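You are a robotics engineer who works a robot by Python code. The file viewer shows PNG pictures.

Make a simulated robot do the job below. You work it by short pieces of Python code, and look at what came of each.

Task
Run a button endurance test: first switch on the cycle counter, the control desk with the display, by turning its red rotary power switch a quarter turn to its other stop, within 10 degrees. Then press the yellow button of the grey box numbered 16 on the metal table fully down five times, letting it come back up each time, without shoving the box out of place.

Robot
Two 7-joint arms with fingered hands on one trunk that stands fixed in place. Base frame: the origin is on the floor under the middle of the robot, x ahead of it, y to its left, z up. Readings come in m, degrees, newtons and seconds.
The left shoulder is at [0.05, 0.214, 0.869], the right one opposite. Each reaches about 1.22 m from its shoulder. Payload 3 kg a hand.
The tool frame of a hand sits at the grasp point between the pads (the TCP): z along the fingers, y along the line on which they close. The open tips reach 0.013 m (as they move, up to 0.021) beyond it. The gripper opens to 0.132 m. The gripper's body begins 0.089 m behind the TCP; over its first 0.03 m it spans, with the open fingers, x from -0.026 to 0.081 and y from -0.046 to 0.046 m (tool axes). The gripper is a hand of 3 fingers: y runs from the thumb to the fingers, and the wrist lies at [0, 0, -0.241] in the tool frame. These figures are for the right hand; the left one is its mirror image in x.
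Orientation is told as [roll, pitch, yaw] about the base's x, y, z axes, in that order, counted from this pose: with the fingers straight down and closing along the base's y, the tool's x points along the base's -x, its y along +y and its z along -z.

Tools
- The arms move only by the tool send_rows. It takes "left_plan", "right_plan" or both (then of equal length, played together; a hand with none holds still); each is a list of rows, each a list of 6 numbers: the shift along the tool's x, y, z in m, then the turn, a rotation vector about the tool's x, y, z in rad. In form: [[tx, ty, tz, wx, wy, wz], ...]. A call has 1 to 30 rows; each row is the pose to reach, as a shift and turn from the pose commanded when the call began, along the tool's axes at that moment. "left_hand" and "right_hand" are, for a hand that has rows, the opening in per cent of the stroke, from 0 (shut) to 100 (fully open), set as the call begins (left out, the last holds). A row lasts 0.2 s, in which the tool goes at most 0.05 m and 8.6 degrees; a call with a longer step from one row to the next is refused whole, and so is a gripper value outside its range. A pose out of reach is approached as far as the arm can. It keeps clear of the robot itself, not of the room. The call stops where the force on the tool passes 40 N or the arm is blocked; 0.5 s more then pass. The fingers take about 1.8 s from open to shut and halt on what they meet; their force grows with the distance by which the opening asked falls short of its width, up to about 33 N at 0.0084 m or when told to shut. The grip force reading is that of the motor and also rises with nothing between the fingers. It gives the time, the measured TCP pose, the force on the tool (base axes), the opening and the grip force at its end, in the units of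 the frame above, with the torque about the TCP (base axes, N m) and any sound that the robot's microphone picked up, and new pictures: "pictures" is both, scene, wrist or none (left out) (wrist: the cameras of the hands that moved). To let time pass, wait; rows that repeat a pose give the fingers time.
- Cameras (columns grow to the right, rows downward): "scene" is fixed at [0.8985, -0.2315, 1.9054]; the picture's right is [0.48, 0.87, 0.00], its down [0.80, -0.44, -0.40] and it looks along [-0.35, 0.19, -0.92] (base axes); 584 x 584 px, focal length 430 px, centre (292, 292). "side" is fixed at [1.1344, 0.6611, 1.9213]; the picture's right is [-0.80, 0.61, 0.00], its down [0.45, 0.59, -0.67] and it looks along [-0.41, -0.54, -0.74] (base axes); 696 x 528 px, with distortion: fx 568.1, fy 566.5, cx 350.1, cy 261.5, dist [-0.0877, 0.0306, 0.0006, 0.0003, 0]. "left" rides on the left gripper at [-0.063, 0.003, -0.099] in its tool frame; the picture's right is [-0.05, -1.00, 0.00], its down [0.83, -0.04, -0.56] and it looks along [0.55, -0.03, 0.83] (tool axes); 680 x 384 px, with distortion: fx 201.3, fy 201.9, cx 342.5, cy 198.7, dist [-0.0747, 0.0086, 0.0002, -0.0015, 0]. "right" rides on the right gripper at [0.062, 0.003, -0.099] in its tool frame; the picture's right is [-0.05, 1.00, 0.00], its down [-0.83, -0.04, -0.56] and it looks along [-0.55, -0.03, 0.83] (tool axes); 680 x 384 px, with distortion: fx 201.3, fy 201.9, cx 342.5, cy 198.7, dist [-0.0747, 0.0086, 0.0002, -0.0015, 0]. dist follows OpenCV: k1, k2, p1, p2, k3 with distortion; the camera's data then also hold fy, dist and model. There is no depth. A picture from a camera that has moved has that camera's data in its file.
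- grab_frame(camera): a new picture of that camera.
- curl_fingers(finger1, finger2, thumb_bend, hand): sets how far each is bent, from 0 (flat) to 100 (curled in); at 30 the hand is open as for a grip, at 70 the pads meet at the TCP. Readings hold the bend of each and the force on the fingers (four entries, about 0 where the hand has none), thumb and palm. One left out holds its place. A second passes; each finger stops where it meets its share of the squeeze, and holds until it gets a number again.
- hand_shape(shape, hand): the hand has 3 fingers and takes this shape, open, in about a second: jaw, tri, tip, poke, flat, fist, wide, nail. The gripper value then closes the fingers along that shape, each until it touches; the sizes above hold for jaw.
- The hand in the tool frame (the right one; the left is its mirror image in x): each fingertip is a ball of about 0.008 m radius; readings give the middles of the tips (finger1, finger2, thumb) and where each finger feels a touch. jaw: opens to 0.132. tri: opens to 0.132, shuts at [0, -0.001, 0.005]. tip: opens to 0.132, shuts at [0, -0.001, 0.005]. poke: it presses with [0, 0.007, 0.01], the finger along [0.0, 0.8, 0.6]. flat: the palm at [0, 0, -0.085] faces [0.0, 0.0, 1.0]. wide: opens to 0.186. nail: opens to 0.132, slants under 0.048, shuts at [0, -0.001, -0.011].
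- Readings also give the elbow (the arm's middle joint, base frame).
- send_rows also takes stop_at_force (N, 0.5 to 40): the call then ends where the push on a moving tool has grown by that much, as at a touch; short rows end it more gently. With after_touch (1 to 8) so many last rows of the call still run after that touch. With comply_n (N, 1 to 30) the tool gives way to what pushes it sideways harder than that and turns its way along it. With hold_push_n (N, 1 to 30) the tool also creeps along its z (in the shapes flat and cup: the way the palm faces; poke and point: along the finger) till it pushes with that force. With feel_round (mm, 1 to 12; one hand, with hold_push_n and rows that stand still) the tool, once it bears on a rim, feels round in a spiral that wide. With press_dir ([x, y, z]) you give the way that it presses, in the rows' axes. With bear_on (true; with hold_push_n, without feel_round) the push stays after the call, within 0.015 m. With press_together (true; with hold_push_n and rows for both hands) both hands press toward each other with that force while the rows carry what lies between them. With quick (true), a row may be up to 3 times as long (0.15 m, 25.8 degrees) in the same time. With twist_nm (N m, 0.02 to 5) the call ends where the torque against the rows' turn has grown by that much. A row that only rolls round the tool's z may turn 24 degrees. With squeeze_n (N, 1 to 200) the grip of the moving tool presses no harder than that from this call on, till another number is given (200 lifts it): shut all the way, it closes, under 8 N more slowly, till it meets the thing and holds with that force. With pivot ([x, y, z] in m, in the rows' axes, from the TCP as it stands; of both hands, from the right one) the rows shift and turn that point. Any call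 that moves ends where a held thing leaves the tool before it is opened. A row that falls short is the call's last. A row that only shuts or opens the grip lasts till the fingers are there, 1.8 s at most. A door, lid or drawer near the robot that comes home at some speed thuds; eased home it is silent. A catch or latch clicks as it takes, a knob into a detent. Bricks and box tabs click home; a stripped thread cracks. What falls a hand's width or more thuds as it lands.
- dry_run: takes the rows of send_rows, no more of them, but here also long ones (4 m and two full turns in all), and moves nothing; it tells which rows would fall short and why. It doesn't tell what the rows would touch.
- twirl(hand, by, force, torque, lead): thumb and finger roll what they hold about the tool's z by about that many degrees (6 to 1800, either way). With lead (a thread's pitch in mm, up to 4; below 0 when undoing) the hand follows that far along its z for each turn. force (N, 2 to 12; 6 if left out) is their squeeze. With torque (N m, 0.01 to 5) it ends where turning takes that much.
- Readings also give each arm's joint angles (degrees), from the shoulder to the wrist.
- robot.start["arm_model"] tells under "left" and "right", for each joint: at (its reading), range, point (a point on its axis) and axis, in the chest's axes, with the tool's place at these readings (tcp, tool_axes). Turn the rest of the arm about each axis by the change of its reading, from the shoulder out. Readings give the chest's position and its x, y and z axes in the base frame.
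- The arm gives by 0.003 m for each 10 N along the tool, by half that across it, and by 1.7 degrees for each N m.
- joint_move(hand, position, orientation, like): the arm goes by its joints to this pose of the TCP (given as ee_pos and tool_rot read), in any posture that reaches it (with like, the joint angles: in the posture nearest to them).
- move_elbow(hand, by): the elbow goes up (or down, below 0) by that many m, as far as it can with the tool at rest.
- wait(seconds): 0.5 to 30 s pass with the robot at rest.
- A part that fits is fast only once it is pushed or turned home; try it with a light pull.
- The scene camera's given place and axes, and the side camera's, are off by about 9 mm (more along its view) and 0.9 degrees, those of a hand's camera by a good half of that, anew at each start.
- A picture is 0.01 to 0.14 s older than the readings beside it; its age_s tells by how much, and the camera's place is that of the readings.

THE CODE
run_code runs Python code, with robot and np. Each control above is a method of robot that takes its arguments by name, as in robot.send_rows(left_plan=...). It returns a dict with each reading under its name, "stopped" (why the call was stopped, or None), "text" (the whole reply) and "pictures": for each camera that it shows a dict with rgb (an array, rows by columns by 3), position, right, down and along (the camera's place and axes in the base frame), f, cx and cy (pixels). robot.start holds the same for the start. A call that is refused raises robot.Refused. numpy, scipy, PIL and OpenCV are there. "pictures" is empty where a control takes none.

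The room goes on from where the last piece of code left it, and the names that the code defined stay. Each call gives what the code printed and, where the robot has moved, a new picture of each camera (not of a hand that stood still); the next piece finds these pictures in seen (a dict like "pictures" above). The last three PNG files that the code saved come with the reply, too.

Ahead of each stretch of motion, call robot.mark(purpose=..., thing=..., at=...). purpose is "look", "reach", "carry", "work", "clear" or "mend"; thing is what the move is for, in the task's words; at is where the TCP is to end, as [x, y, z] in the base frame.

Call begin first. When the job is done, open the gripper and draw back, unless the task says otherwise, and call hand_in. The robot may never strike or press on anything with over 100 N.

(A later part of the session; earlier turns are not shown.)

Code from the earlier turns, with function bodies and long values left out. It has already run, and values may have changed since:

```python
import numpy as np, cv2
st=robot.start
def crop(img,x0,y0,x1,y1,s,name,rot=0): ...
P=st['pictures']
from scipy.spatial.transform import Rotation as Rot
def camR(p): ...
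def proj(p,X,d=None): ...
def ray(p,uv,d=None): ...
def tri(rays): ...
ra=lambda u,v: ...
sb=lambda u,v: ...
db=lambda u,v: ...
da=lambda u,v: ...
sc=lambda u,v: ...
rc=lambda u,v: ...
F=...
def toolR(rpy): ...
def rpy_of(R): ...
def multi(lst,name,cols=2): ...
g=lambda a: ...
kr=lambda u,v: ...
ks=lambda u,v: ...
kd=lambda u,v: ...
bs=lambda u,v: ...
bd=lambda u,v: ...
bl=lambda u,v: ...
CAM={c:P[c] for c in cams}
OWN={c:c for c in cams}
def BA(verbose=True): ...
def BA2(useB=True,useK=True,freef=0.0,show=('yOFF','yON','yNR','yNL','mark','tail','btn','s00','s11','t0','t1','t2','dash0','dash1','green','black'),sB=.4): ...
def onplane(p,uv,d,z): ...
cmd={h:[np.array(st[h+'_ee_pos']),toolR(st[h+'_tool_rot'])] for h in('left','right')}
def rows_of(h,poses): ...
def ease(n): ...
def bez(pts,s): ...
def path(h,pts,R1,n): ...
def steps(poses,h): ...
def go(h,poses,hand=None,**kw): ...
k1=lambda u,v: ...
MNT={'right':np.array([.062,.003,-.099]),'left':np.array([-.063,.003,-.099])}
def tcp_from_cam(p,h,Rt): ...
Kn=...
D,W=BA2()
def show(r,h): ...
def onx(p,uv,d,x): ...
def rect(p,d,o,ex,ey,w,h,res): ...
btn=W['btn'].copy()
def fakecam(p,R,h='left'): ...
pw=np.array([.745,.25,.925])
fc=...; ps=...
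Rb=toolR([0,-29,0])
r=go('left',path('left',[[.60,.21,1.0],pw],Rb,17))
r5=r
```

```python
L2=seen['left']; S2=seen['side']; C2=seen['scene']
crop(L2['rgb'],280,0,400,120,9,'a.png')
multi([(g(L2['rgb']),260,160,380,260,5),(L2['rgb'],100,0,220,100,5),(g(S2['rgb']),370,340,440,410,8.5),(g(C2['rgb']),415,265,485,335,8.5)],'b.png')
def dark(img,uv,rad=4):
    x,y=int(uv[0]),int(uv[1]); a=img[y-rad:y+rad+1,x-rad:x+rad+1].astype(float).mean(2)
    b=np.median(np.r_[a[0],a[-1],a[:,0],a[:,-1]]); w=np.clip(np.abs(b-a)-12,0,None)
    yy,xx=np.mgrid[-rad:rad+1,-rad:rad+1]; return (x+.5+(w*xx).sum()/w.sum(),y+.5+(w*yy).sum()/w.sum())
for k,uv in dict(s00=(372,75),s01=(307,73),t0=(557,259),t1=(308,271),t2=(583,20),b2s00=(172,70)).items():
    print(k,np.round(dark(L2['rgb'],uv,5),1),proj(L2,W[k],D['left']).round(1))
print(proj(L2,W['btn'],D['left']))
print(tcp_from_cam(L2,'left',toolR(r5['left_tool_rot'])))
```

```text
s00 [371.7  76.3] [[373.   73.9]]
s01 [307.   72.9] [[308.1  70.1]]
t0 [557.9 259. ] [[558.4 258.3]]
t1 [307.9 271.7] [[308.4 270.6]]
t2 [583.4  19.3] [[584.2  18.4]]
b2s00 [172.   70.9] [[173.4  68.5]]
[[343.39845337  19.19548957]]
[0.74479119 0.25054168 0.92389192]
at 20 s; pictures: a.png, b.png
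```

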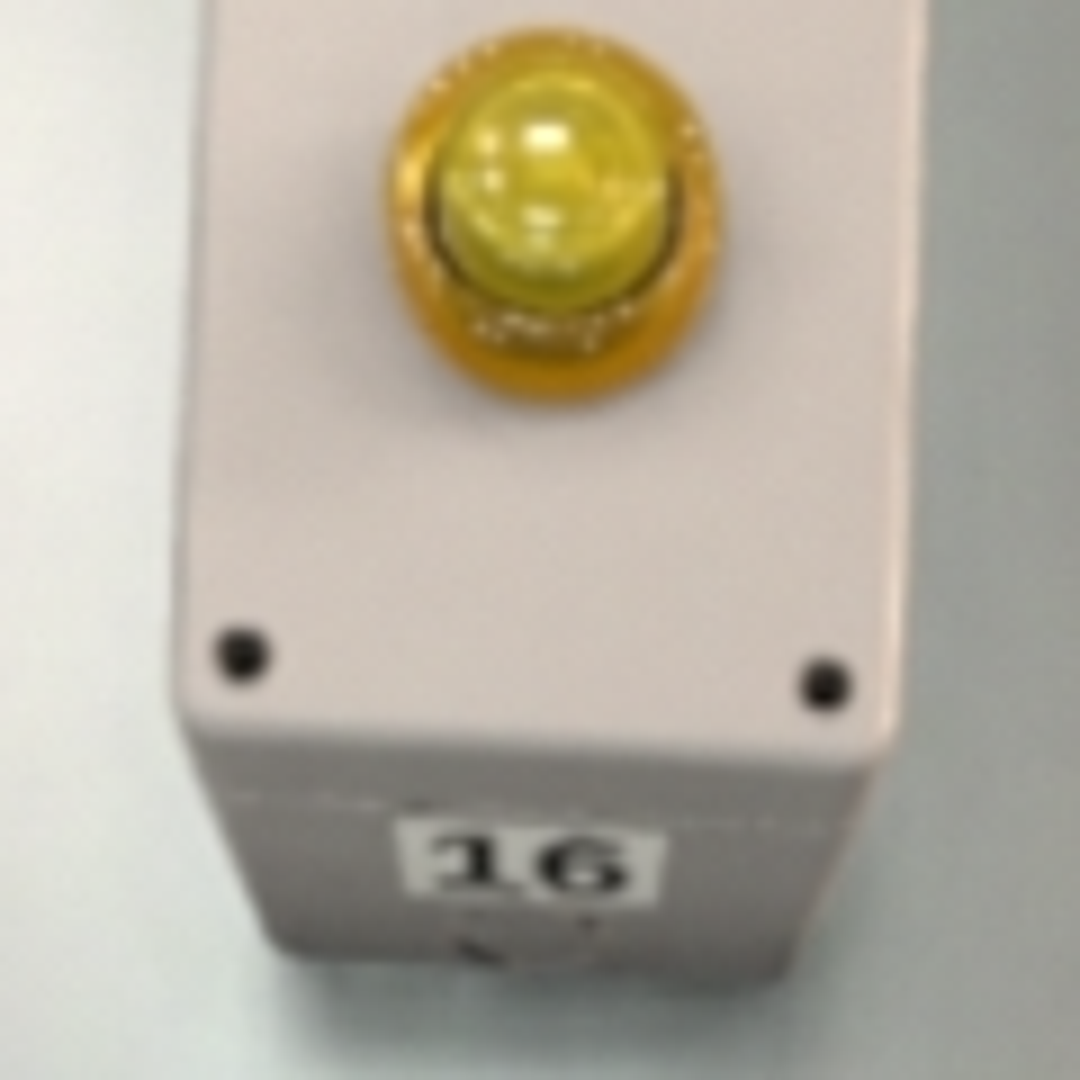

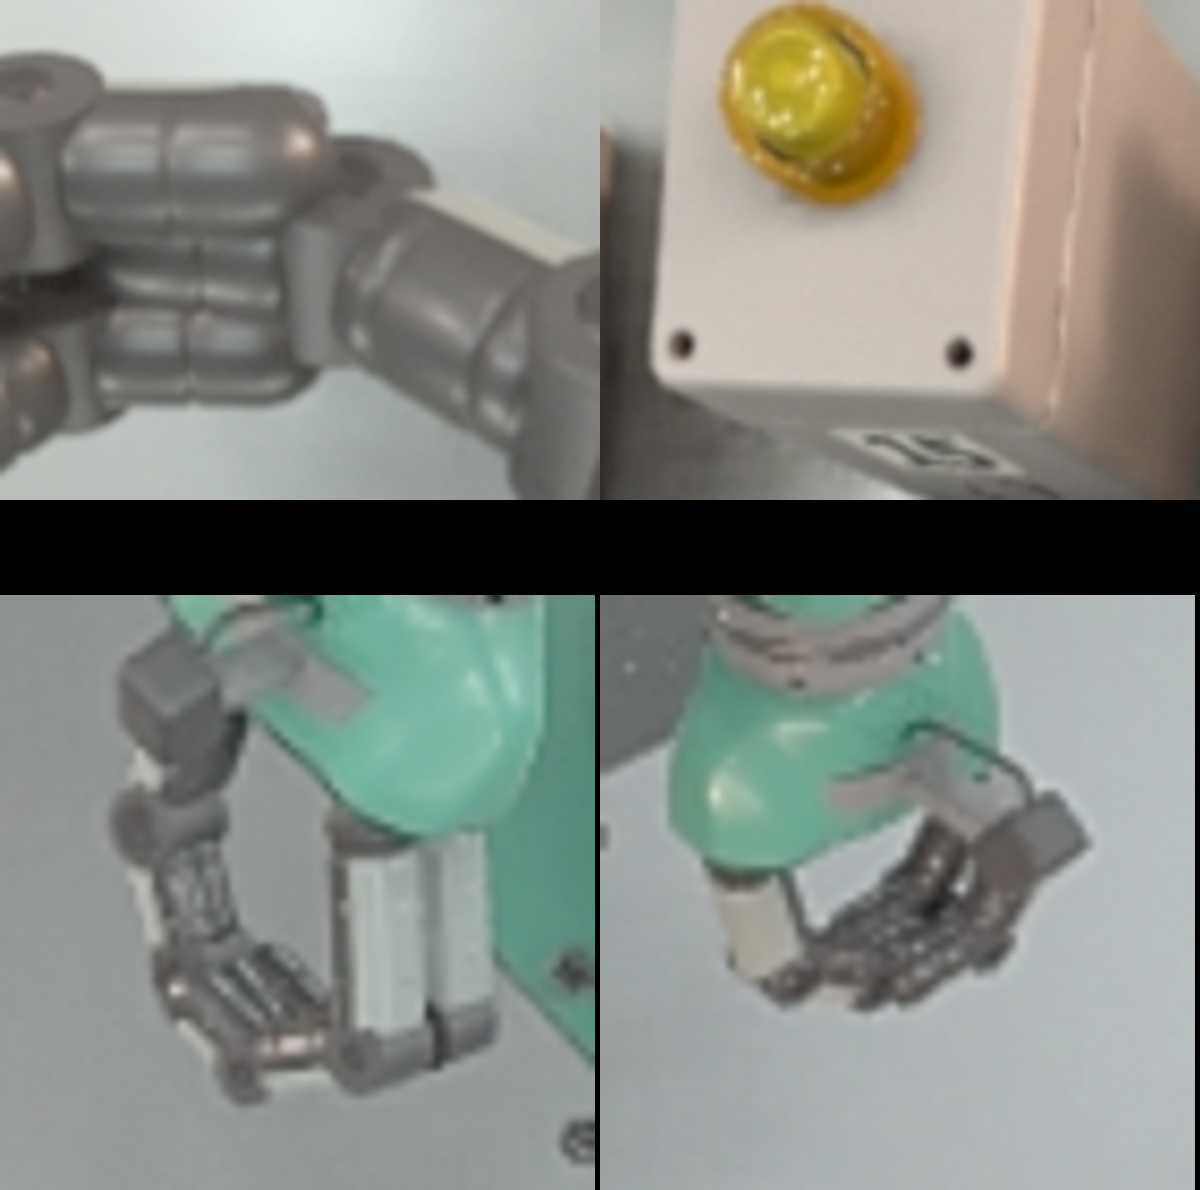

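```python
robot.mark(purpose='reach',thing='yellow button of the grey box numbered 16',at=[0.90,0.275,0.88])
r=robot.curl_fingers(thumb_bend=60,hand='left')
show(r,'left'); r6=r
```

```text
None
clock: 20.8
left_ee_pos: [0.7439, 0.2505, 0.924]
left_tool_rot: [-0.3, -29.0, 0.0]
left_contact_force: [-1.0, -0.7, 0.0]
left_mean force: [0.1, -0.05, 0.21]
left_moment: [-0.03, -0.03, 0.02]
left_gripper_width: 0.0201
left_finger_force: 0.1
left_shape: fingers
left_bend: [80.0, 80.0, 67.0]
left_finger forces: [0.1, 0.1, 0.0, 0.0, 0.0, 0.1]
left_fingertips: [[-0.0118, 0.011, -0.0326], [0.0123, 0.012, -0.0321], [-0.0004, -0.0084, -0.0046]]
left_joint angles: [3.0, 10.3, 1.0, 24.1, 1.3, 7.9, 84.6]
left_elbow: [0.4133, 0.2403, 1.3352]
at 21 s; pictures: scene, left, side
```

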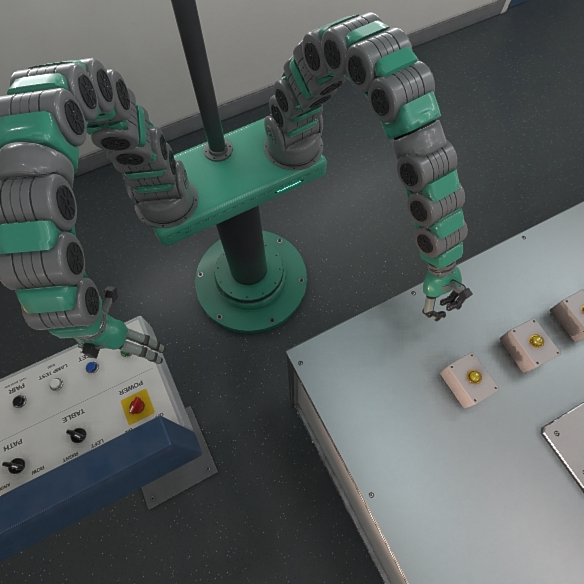

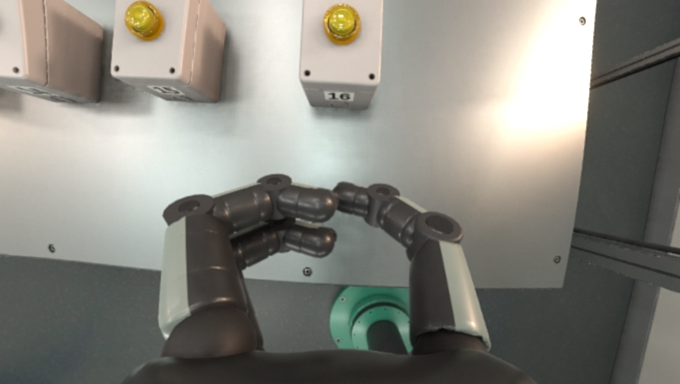

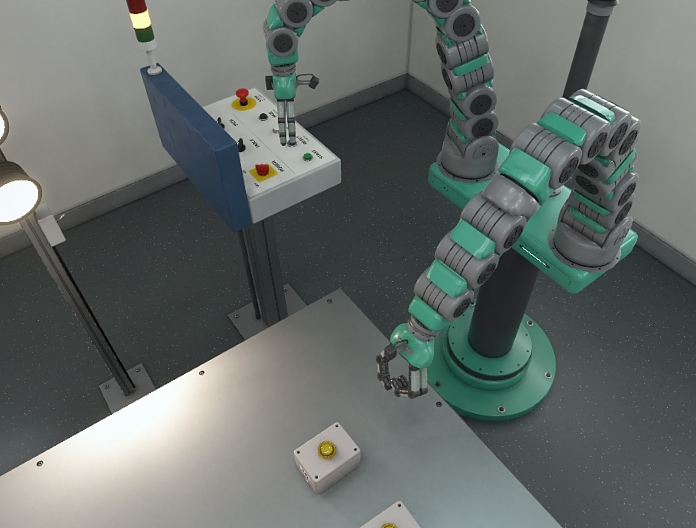

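```python
L3=seen['left']; S3=seen['side']; C3=seen['scene']
print(robot.dry_run(left_plan=rows_of('left',[(np.array([.7,.25,1.0]),toolR([0,0,0]))]))['text'])
crop(g(L3['rgb']),240,150,480,290,5,'a.png')
multi([(g(S3['rgb']),370,340,440,410,8.5),(g(C3['rgb']),415,265,485,335,8.5)],'b.png')
Rt=toolR(r6['left_tool_rot']); t6=tcp_from_cam(L3,'left',Rt)
print(proj(L3,t6+np.array(r6['left_fingertips'])@Rt.T,D['left']))
```

```text
every row is in reach
left fingertips at the last pose, as now bent (base frame): [[0.711, 0.261, 1.032], [0.687, 0.261, 1.032], [0.699, 0.242, 1.005]]
[[319.47836434 207.1634867 ]
 [318.63879955 244.73573992]
 [357.75817352 196.14321899]]
at 21 s; pictures: scene, side, a.png, b.png
```

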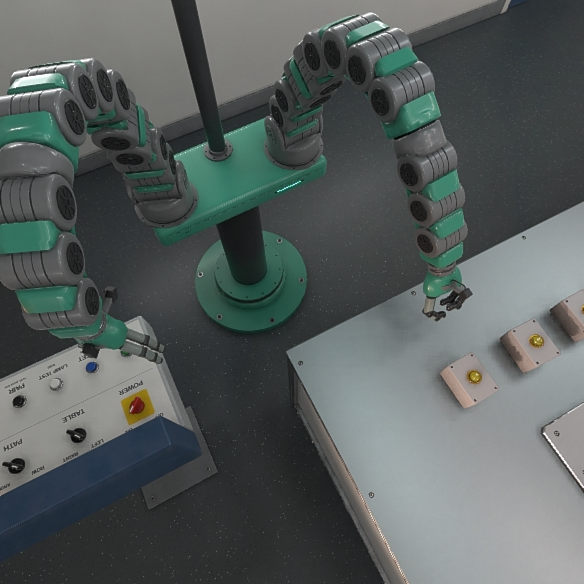

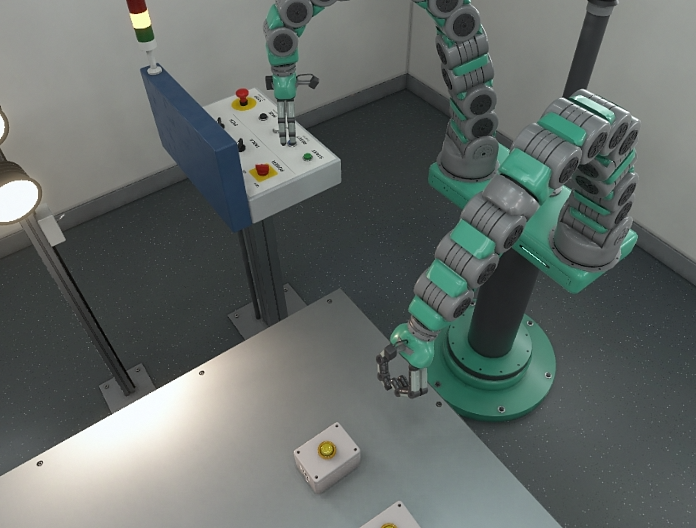

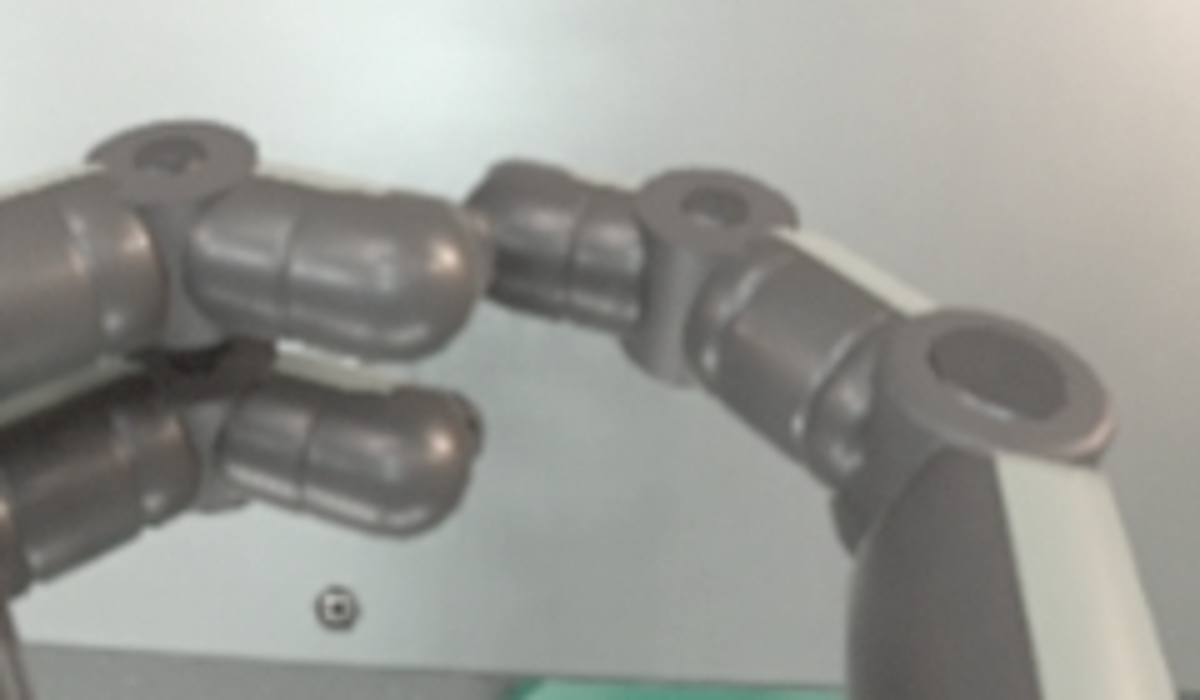

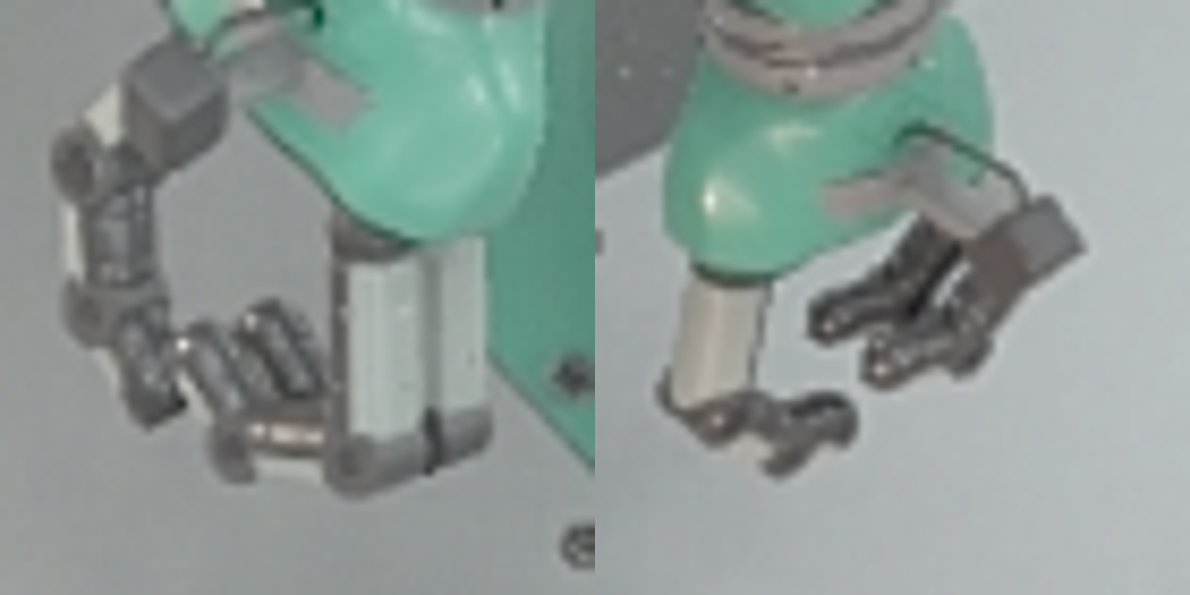

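```python
L4=robot.grab_frame(camera='left')['pictures']['left']; S4=robot.grab_frame(camera='side')['pictures']['side']; C4=robot.grab_frame(camera='scene')['pictures']['scene']
crop(g(L4['rgb']),240,150,480,290,5,'a.png')
multi([(g(S4['rgb']),370,340,440,410,8.5),(g(C4['rgb']),415,265,485,335,8.5)],'b.png')
def ontoolx(p,uv,x,h,t,Rt):
    c,v=ray(p,uv,D[h]); c=(c-t)@Rt; v=v@Rt; return (c+v*(x-c[0])/v[0]).round(4)
for nm,uv,x in[('thumb DIP',(715,207),-.0095),('thumb PIP',(997,370),-.012),('thumb tip',(530,235),0),('f1 DIP',(170,152),-.0215),('f1 tip',(400,280),-.012)]:
    print(nm,ontoolx(L3,(240+uv[0]/5,150+uv[1]/5),x,'left',t6,Rt))
```

```text
thumb DIP [-0.0095 -0.0207 -0.0131]
thumb PIP [-0.012  -0.0396 -0.0414]
thumb tip [ 0.     -0.0015 -0.0054]
f1 DIP [-0.0215  0.0312 -0.0276]
f1 tip [-0.012   0.0108 -0.032 ]
at 21 s; pictures: a.png, b.png
```

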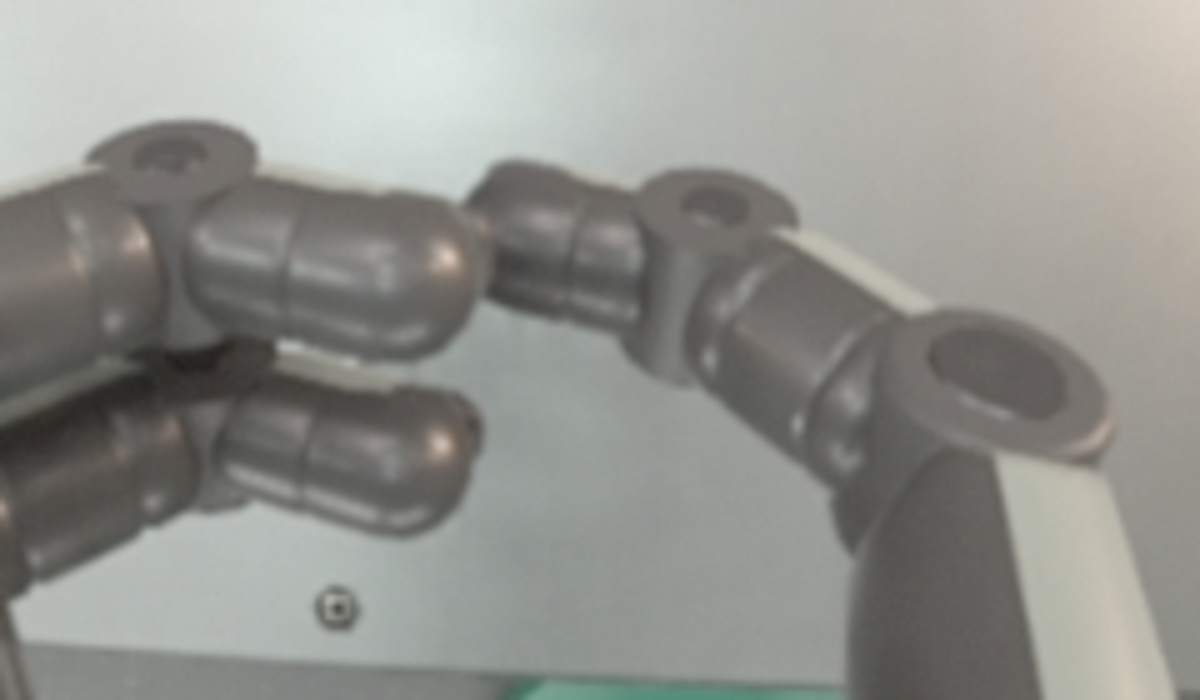

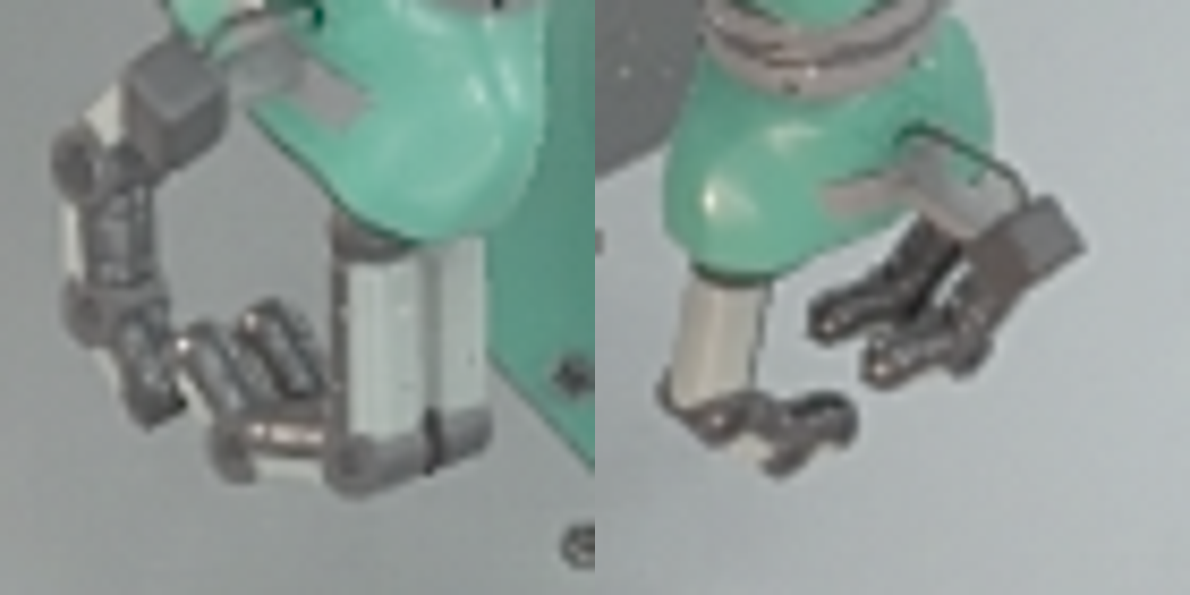

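```python
CAM['l2']=L2; OWN['l2']='left'
for k,uv in dict(s00=(371.7,76.3),s01=(307,72.9),t0=(557.9,259),t1=(307.9,271.7),t2=(583.4,19.3),b2s00=(172,70.9)).items(): F[k]['l2']=uv
F['btn']['l2']=(280+553/9,168/9)
Kn=[k for k in Kn if k[0]!='l3']
CAM['l3']=L3; OWN['l3']='left'
Kn+=[('l3',t6+Rt@np.array([-.012,.0115,-.0323]),(240+405/5,150+278/5),2),('l3',t6+Rt@np.array([.012,.0115,-.0323]),(240+400/5,150+463/5),2)]
D,W=BA2(show=('btn','s00','s01','s10','s11','t0','t1','t2'))
print({k:(proj(L2,W[k],D['left'])[0]-F[k]['l2']).round(1).tolist() for k in F if 'l2' in F[k]})
bc=np.mean([W[k] for k in('s00','s01','s10','s11')],0); print('lid centre',bc,'btn',W['btn'])
# heights of the rims, taking the button axis at the lid centre
for nm,uv in[('collar base near',(555,407)),('collar top near',(555,350)),('cap base near',(555,310)),('cap rim near',(550,272)),('cap rim far',(553,72)),('collar far',(553,25))]:
    c,v=ray(L2,(280+uv[0]/9,uv[1]/9),D['left'])
    print(nm,[ (rr,round(float((c+v*(bc[0]+rr-c[0])/v[0])[2]-bc[2]),4)) for rr in((-.018,-.016,-.012) if 'near' in nm else(.012,.016,.018))])
for nm,a,b in[('cap',(440,185),(668,190)),('collar',(385,205),(727,215))]:
    print(nm,np.linalg.norm(onplane(L2,(280+a[0]/9,a[1]/9),D['left'],bc[2]+.007)-onplane(L2,(280+b[0]/9,b[1]/9),D['left'],bc[2]+.007)))
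```

```text
cost 81.20296331984551 279 [ 0.24570653  0.04428187 -0.04474049] {'scene': np.float64(-0.0), 'side': np.float64(0.0), 'right': np.float64(-0.0), 'left': np.float64(0.0)}
scene [ -8.2   2.9 -10.8] [ 0.21 -0.71 -0.1 ]
side [ 1.3  1.  -2.7] [-0.31 -0.71  0.2 ]
right [-3.5  5.3 -1.5] [ 0.2  -0.89 -0.23]
left [ 0.4  1.6 -5.2] [ 0.04 -0.56  0.39]
s00 [0.8544 0.2256 0.8484]; s01 [0.8547 0.2882 0.8483]; s11 [0.9484 0.2878 0.8488]; s10 [0.9481 0.2251 0.8483]; btn [0.9025 0.2567 0.8568]; t0 [ 0.6479 -0.0921  0.7781]; t1 [0.6254 0.2917 0.7784]; t2 [ 1.0092 -0.1004  0.7787]; 
scene [ 0.7 -0.4]; scene [-1.2  0.3]; scene [ 0.9 -1.5]; scene [-1.  -0.6]; side [-1.2 -0.3]; side [-1.  -0.3]; side [-0.2 -0.1]; side [ 0.8 -0.1]; side [ 0.2 -0.5]; side [ 0.7 -0. ]; right [ 1.4 -2.3]; right [ 1.  -1.4]; right [ 1.9 -1.2]; left [-0.3 -1. ]; left [0.2 1.2]; left [ 1.2 -0.1]; r1 [ 1.6 -1.3]; r1 [1.5 0.4]; r1 [ 1.2 -0.1]; side [ 0.5 -0.4]; side [ 0.4 -0. ]; l3 [-2.3  1. ]; l3 [-0.2  2.2]; 
scene [0.2 0.1]; scene [ 0.1 -0.3]; scene [0.2 0.1]; scene [0.4 0.2]; scene [ 0.1 -0.1]; side [0.2 0.3]; side [ 0.1 -0.3]; side [-0.2 -0. ]; side [-0.  0.]; side [-0.2 -0.2]; side [-0.1 -0.1]; left [-0.1 -0.3]; left [-0.1 -0. ]; left [-0.1  0.1]; left [0.1 0.2]; left [-0.1 -0.1]; 

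{'s00': [-0.0, -0.2], 's01': [-0.0, -0.2], 'btn': [0.2, 0.4], 'b2s00': [0.1, -0.1], 't0': [-0.0, -0.1], 't1': [-0.0, 0.0], 't2': [-0.1, -0.1]}
lid centre [0.90139144 0.25668222 0.8484687 ] btn [0.90253012 0.25666491 0.85682486]
collar base near [(-0.018, -0.0007), (-0.016, -0.0037), (-0.012, -0.0097)]
collar top near [(-0.018, 0.0084), (-0.016, 0.0055), (-0.012, -0.0002)]
cap base near [(-0.018, 0.0143), (-0.016, 0.0115), (-0.012, 0.006)]
cap rim near [(-0.018, 0.0195), (-0.016, 0.0168), (-0.012, 0.0114)]
cap rim far [(0.012, 0.0083), (0.016, 0.0036), (0.018, 0.0013)]
collar far [(0.012, 0.0141), (0.016, 0.0096), (0.018, 0.0074)]
cap 0.023762180567465697
collar 0.03563862134719351
at 21 s; pictures: none, as the robot has not moved
```

```python
tipT=np.array([0,-.0255,.004])
ph=np.array([bc[0],bc[1],.891])-Rb@tipT
robot.mark(purpose='reach',thing='yellow button of the grey box numbered 16',at=ph.tolist())
ps=path('left',[[ph[0]-.02,ph[1],.925],ph],Rb,8); print(steps(ps,'left'),ph)
r=go('left',ps); r7=r
show(r,'left')
print('thumb',np.array(r['left_ee_pos'])+toolR(r['left_tool_rot'])@np.array(r['left_fingertips'][2]))
```

```text
(np.float64(0.039746447337144344), np.float64(3.301239466016602e-16)) [0.8994522  0.28218222 0.89449848]
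None
clock: 22.7
left_ee_pos: [0.8998, 0.2811, 0.8948]
left_tool_rot: [-0.2, -28.9, 0.1]
left_contact_force: [1.3, 0.2, 0.3]
left_moment: [0.0, 0.01, -0.01]
left_gripper_width: 0.0273
left_finger_force: 0.0
left_shape: fingers
left_bend: [80.0, 80.0, 61.0]
left_finger forces: [0.0, 0.0, 0.0, 0.0, 0.0, 0.0]
left_fingertips: [[-0.0118, 0.011, -0.0326], [0.0123, 0.012, -0.0321], [-0.0003, -0.0167, -0.003]]
left_joint angles: [3.3, 19.0, 1.7, 12.4, 2.0, 14.9, 82.3]
left_elbow: [0.5281, 0.2619, 1.2403]
left joints allow a turn about the tool's z of: [250.0, -90.0]
thumb [0.89861376 0.26440848 0.8976224 ]
at 23 s; pictures: scene, left, side
```

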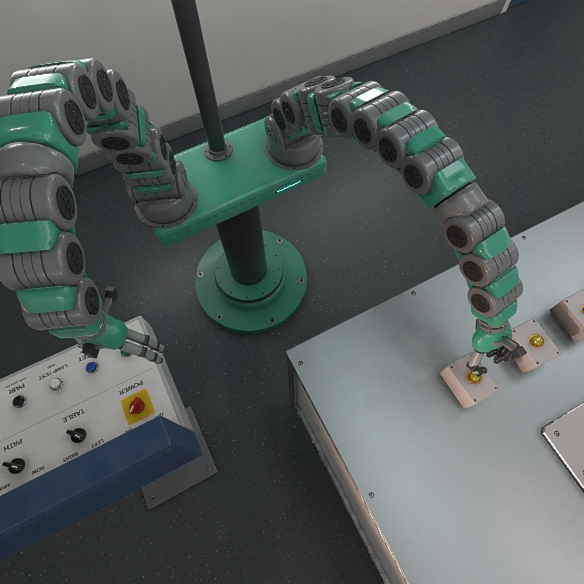

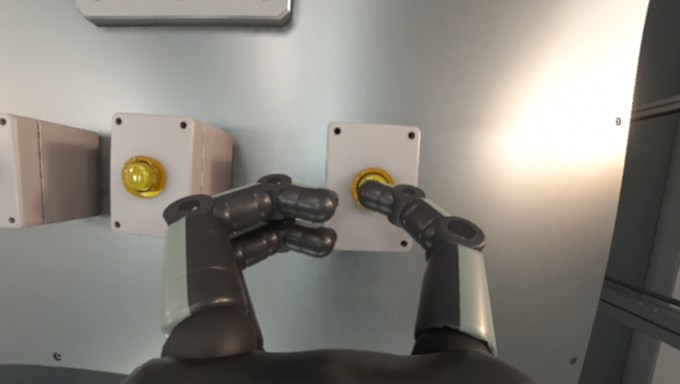

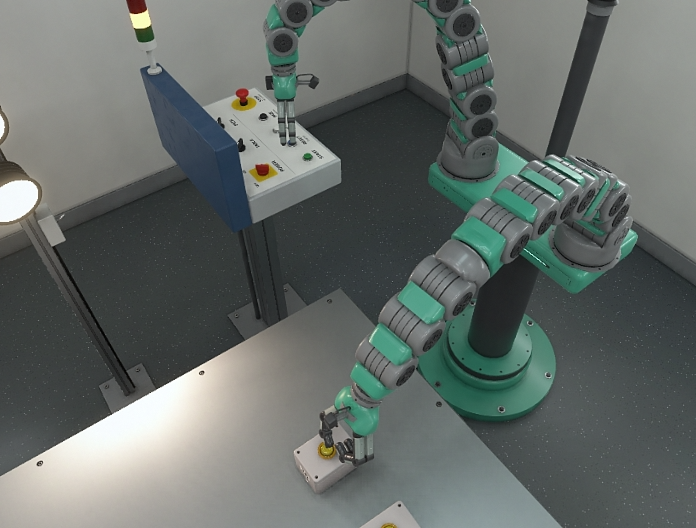

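```python
L5=seen['left']; S5=seen['side']; C5=seen['scene']
Rt=toolR(r7['left_tool_rot']); t7=tcp_from_cam(L5,'left',Rt); print(t7,cmd['left'][0])
crop(g(L5['rgb']),310,110,490,270,6.5,'a.png')
multi([(g(S5['rgb']),300,400,380,480,7.5),(g(C5['rgb']),440,330,520,410,7.5)],'b.png')
print('thumb px',proj(L5,t7+Rt@np.array(r7['left_fingertips'][2]),D['left']))
obs={}
for k,uv in dict(s00=(404,243),s10=(412,135),s11=(337,131)).items():
    o=dark(L5['rgb'],uv,5); obs[k]=o
    print(k,np.round(o,1),proj(L5,W[k],D['left']).round(1),(onplane(L5,o,D['left'],bc[2])-W[k]).round(4))
```

```text
[0.89899119 0.28254168 0.89569192] [0.8994522  0.28218222 0.89449848]
thumb px [[371.20889577 195.59065802]]
s00 [404.  243.5] [[404.8 243. ]] [-0.0005  0.0007  0.    ]
s10 [411.4 135.6] [[412.3 133.9]] [-0.0015  0.0007  0.0001]
s11 [337.4 131.1] [[338.  129.4]] [-0.0014  0.0005 -0.0003]
at 23 s; pictures: a.png, b.png
```

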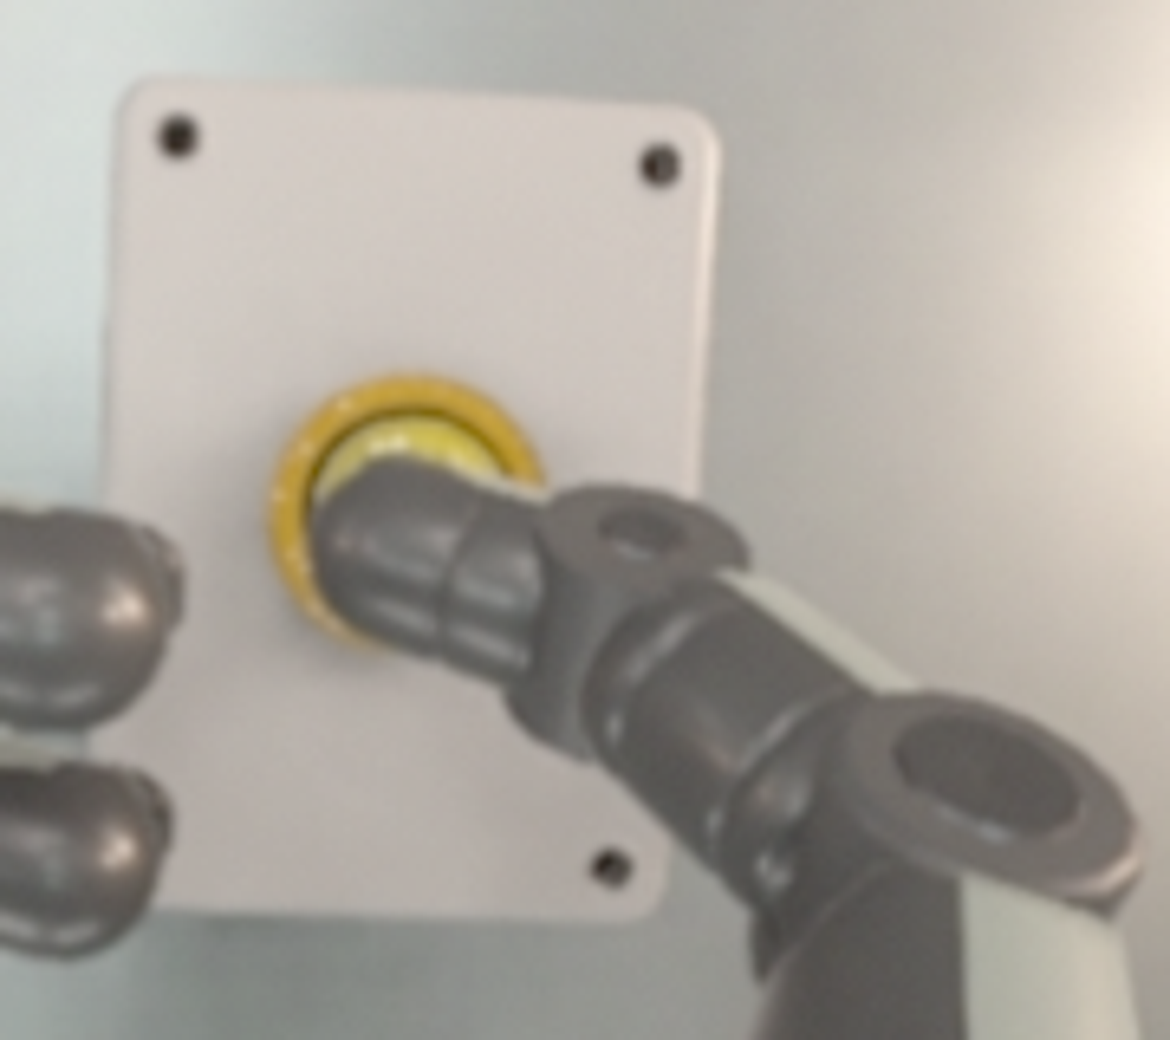

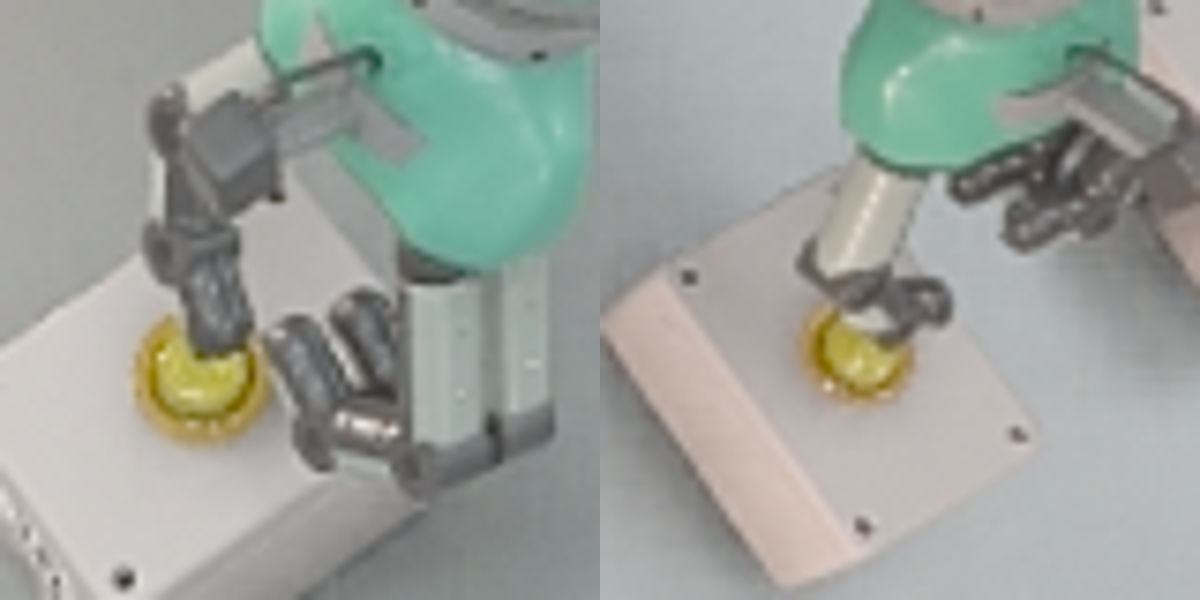

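```python
tipT=np.array([-.0003,-.0167,-.003])
ballcam=t7+Rt@tipT
ballcmd=cmd['left'][0]+cmd['left'][1]@tipT
off=ballcmd-ballcam
top=np.array([bc[0]-.001,bc[1]+.0006,.8585+.008])+off   # ball centre at first touch, in commanded coordinates
Rp=Rb@Rot.from_rotvec([np.radians(10),0,0]).as_matrix()
def at_depth(d,R=None):
    R=Rp if R is None else R
    return (top-[0,0,d]-R@tipT,R)
h0=ballcmd[2]-top[2]; print(h0,top)
ps=[]
n=10
for s in ease(n):
    z=h0-(h0+.006)*s
    u=min(1,s/.7); u=u*u*(3-2*u)*.5+u*.5
    R=Rb@Rot.from_rotvec([np.radians(10)*u,0,0]).as_matrix()
    b=np.r_[ballcmd[:2]+(top[:2]-ballcmd[:2])*u,top[2]+z]
    ps.append((b-R@tipT,R))
print(robot.dry_run(left_plan=rows_of('left',ps+[at_depth(.015)]))['text'])
robot.mark(purpose='work',thing='yellow button of the grey box numbered 16',at=ps[-1][0].tolist())
r=go('left',ps,stop_at_force=20); ra1=r
show(r,'left')
def ball(r): return np.array(r['left_ee_pos'])+toolR(r['left_tool_rot'])@np.array(r['left_fingertips'][2])
print('ball',ball(r),'cmd',top-[0,0,.006])
```

```text
0.03201431405369659 [0.90084665 0.25691428 0.86525347]
every row is in reach
left fingertips at the last pose, as now bent (base frame): [[0.899, 0.288, 0.877], [0.878, 0.288, 0.865], [0.9, 0.256, 0.85]]
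None
clock: 25.5
left_ee_pos: [0.9012, 0.2713, 0.8547]
left_tool_rot: [-9.9, -29.0, -0.1]
left_contact_force: [-0.4, -0.8, 2.4]
left_moment: [-0.01, 0.02, -0.01]
left_gripper_width: 0.0142
left_finger_force: 0.9
left_shape: fingers
left_bend: [80.0, 80.0, 60.0]
left_finger forces: [0.0, 0.0, 0.0, 0.1, 2.0, 0.1]
left_fingertips: [[-0.0118, 0.011, -0.0326], [0.0123, 0.012, -0.0321], [-0.0009, -0.0113, -0.017]]
left_touch: [-, -, [0.004, -0.0099, -0.0082]]
left_joint angles: [-0.7, 20.5, 7.5, 11.8, 13.2, 15.3, 65.9]
left_elbow: [0.5439, 0.2894, 1.2037]
left joints allow a turn about the tool's z of: [260.0, -110.0]
ball [0.89291192 0.26310551 0.87148267] cmd [0.90084665 0.25691428 0.85925347]
at 26 s; pictures: scene, left, side
```

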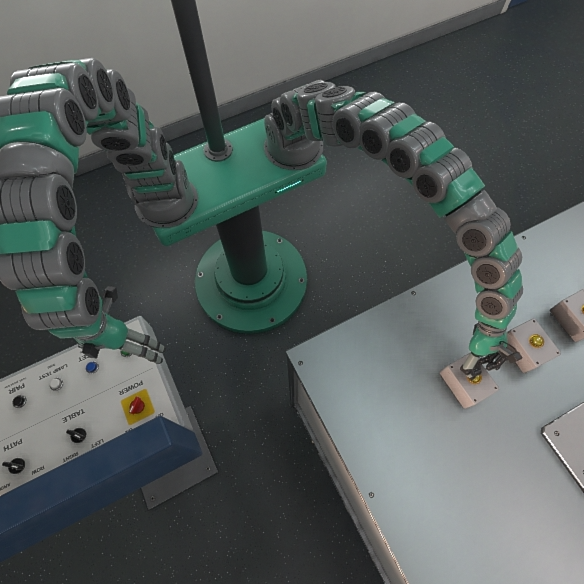

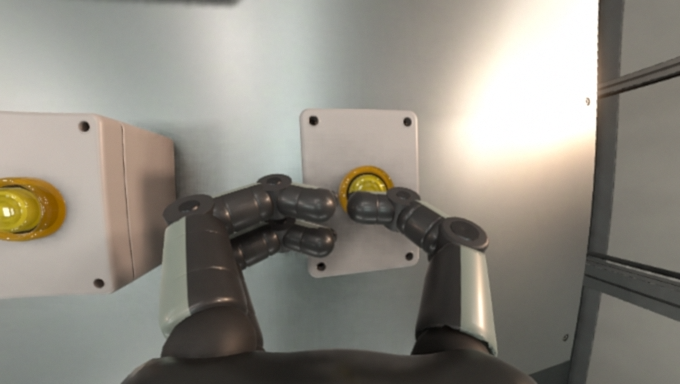

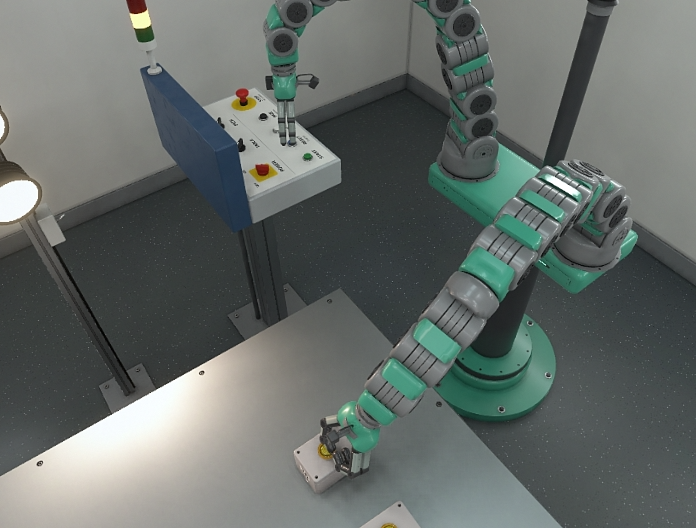

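```python
L6=seen['left']; S6=seen['side']; C6=seen['scene']
Rt=toolR(ra1['left_tool_rot']); t8=tcp_from_cam(L6,'left',Rt); print(t8,cmd['left'][0])
crop(g(L6['rgb']),300,120,500,280,6,'a.png')
multi([(g(S6['rgb']),300,410,380,490,7.5),(g(C6['rgb']),440,335,520,415,7.5)],'b.png')
R5=robot.grab_frame(camera='right')['pictures']['right']; crop(R5['rgb'],280,220,460,340,4,'c.png',180)
print('touch',t8+Rt@np.array([0.004,-0.0099,-0.0082]),'ball',t8+Rt@np.array(ra1['left_fingertips'][2]))
for k,uv in dict(s00=(409,256),s10=(407,121),s11=(313,121),s01=(321,266)).items():
    o=dark(L6['rgb'],uv,7)
    print(k,np.round(o,1),proj(L6,W[k],D['left']).round(1),(onplane(L6,o,D['left'],bc[2])-W[k]).round(4))
for nm,uv,x in[('L5 DIP',(310+640/6.5,110+535/6.5),-.0095),('L5 PIP',(310+988/6.5,110+778/6.5),-.012)]:
    print(nm,ontoolx(L5,uv,x,'left',t7,toolR(r7['left_tool_rot'])))
```

```text
[0.9010955  0.27133781 0.8565101 ] [0.90342251 0.27283962 0.8539877 ]
touch [0.89284104 0.26300944 0.86312464] ball [0.89280742 0.26314332 0.87329278]
s00 [409.3 256.4] [[407.5 253. ]] [-0.0027 -0.0013  0.    ]
s10 [407.3 122. ] [[405.1 118.1]] [-0.0026 -0.0015  0.0001]
s11 [313.5 120.9] [[311.4 116.7]] [-0.0025 -0.0011 -0.0003]
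s01 [321.3 266.5] [[319.6 263. ]] [-0.0024 -0.0009  0.0001]
L5 DIP [-0.0095 -0.0347 -0.0127]
L5 PIP [-0.012  -0.0482 -0.0445]
at 26 s; pictures: a.png, b.png, c.png
```

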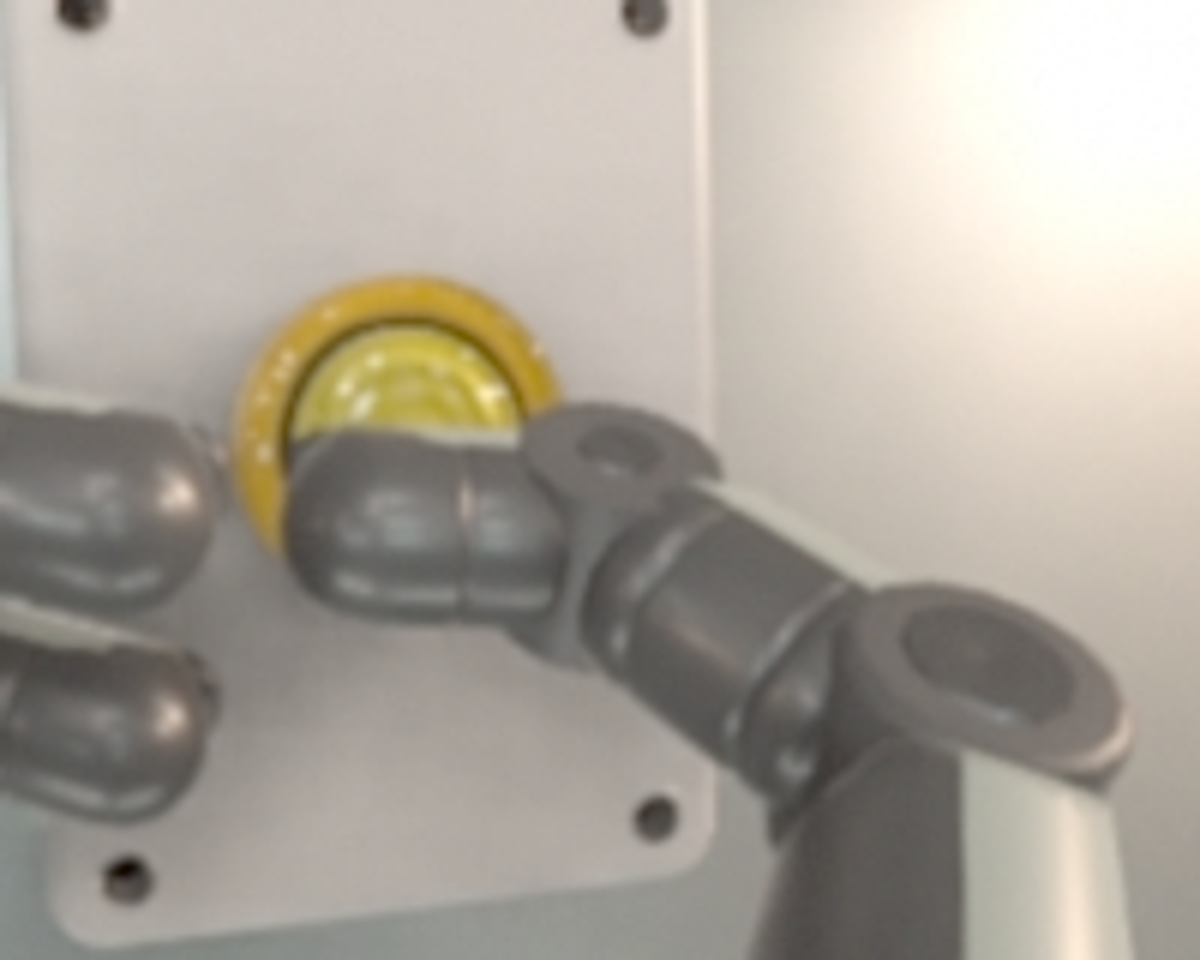

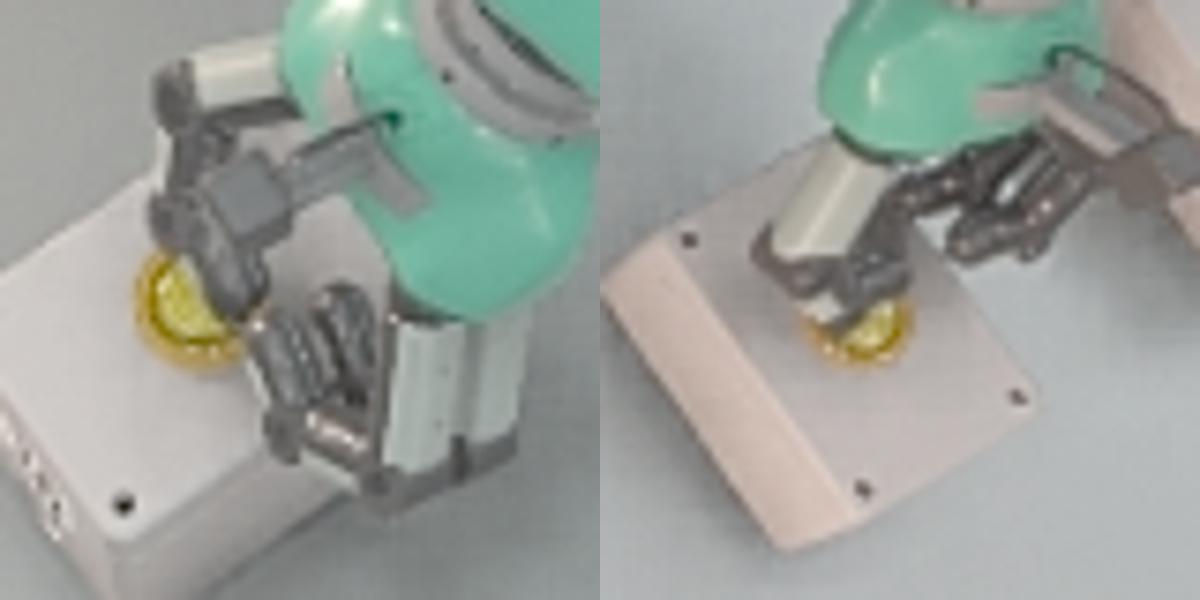

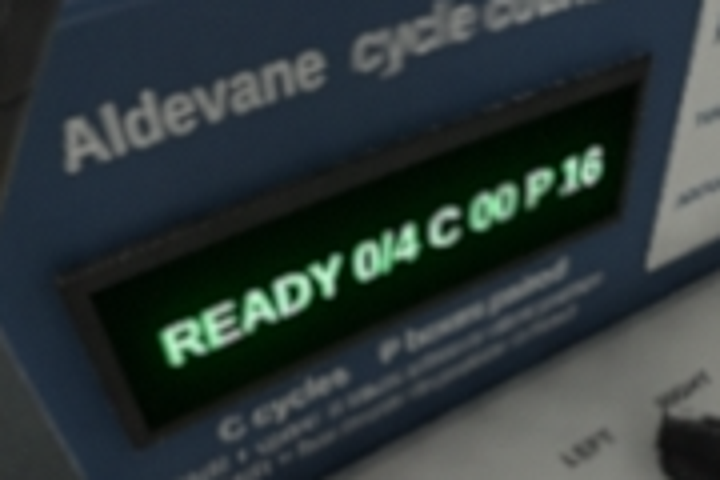

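```python
p0,Rr=cmd['left']
pu=p0+[0,0,.04]
robot.mark(purpose='mend',thing='yellow button of the grey box numbered 16',at=pu.tolist())
r=go('left',path('left',[pu],Rr,4))
print(r['left_fingertips'],r['left_bend'],r['left_contact_force'],[l for l in r['text'].split('\n') if 'heard' in l])
r=robot.curl_fingers(thumb_bend=0,hand='left')
print(r['left_fingertips'],r['left_bend'])
if r['left_bend'][2]>3: r=robot.wait(seconds=0.8)
show(r,'left'); r9=r
```

```text
[[-0.0118, 0.011, -0.0326], [0.0123, 0.012, -0.0321], [-0.0005, -0.0171, -0.0029]] [80.0, 80.0, 62.0] [-0.2, 0.2, 0.3] []
[[-0.0118, 0.011, -0.0326], [0.0123, 0.012, -0.0321], [-0.0003, -0.0931, -0.0071]] [80.0, 80.0, 1.0]
None
clock: 27.8
left_ee_pos: [0.9027, 0.2721, 0.896]
left_tool_rot: [-9.9, -29.0, -0.3]
left_contact_force: [1.0, -0.4, 0.1]
left_mean force: [-0.08, 0.07, 0.14]
left_moment: [0.02, -0.01, -0.01]
left_gripper_width: 0.0923
left_finger_force: 0.0
left_shape: fingers
left_bend: [80.0, 80.0, 1.0]
left_finger forces: [0.1, 0.0, 0.1, 0.0, 0.1, 0.1]
left_fingertips: [[-0.0118, 0.011, -0.0326], [0.0123, 0.012, -0.0321], [-0.0003, -0.0931, -0.0071]]
left_joint angles: [-0.2, 19.8, 7.0, 11.0, 11.9, 16.9, 68.2]
left_elbow: [0.5349, 0.2904, 1.227]
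at 28 s; pictures: scene, left, side
```

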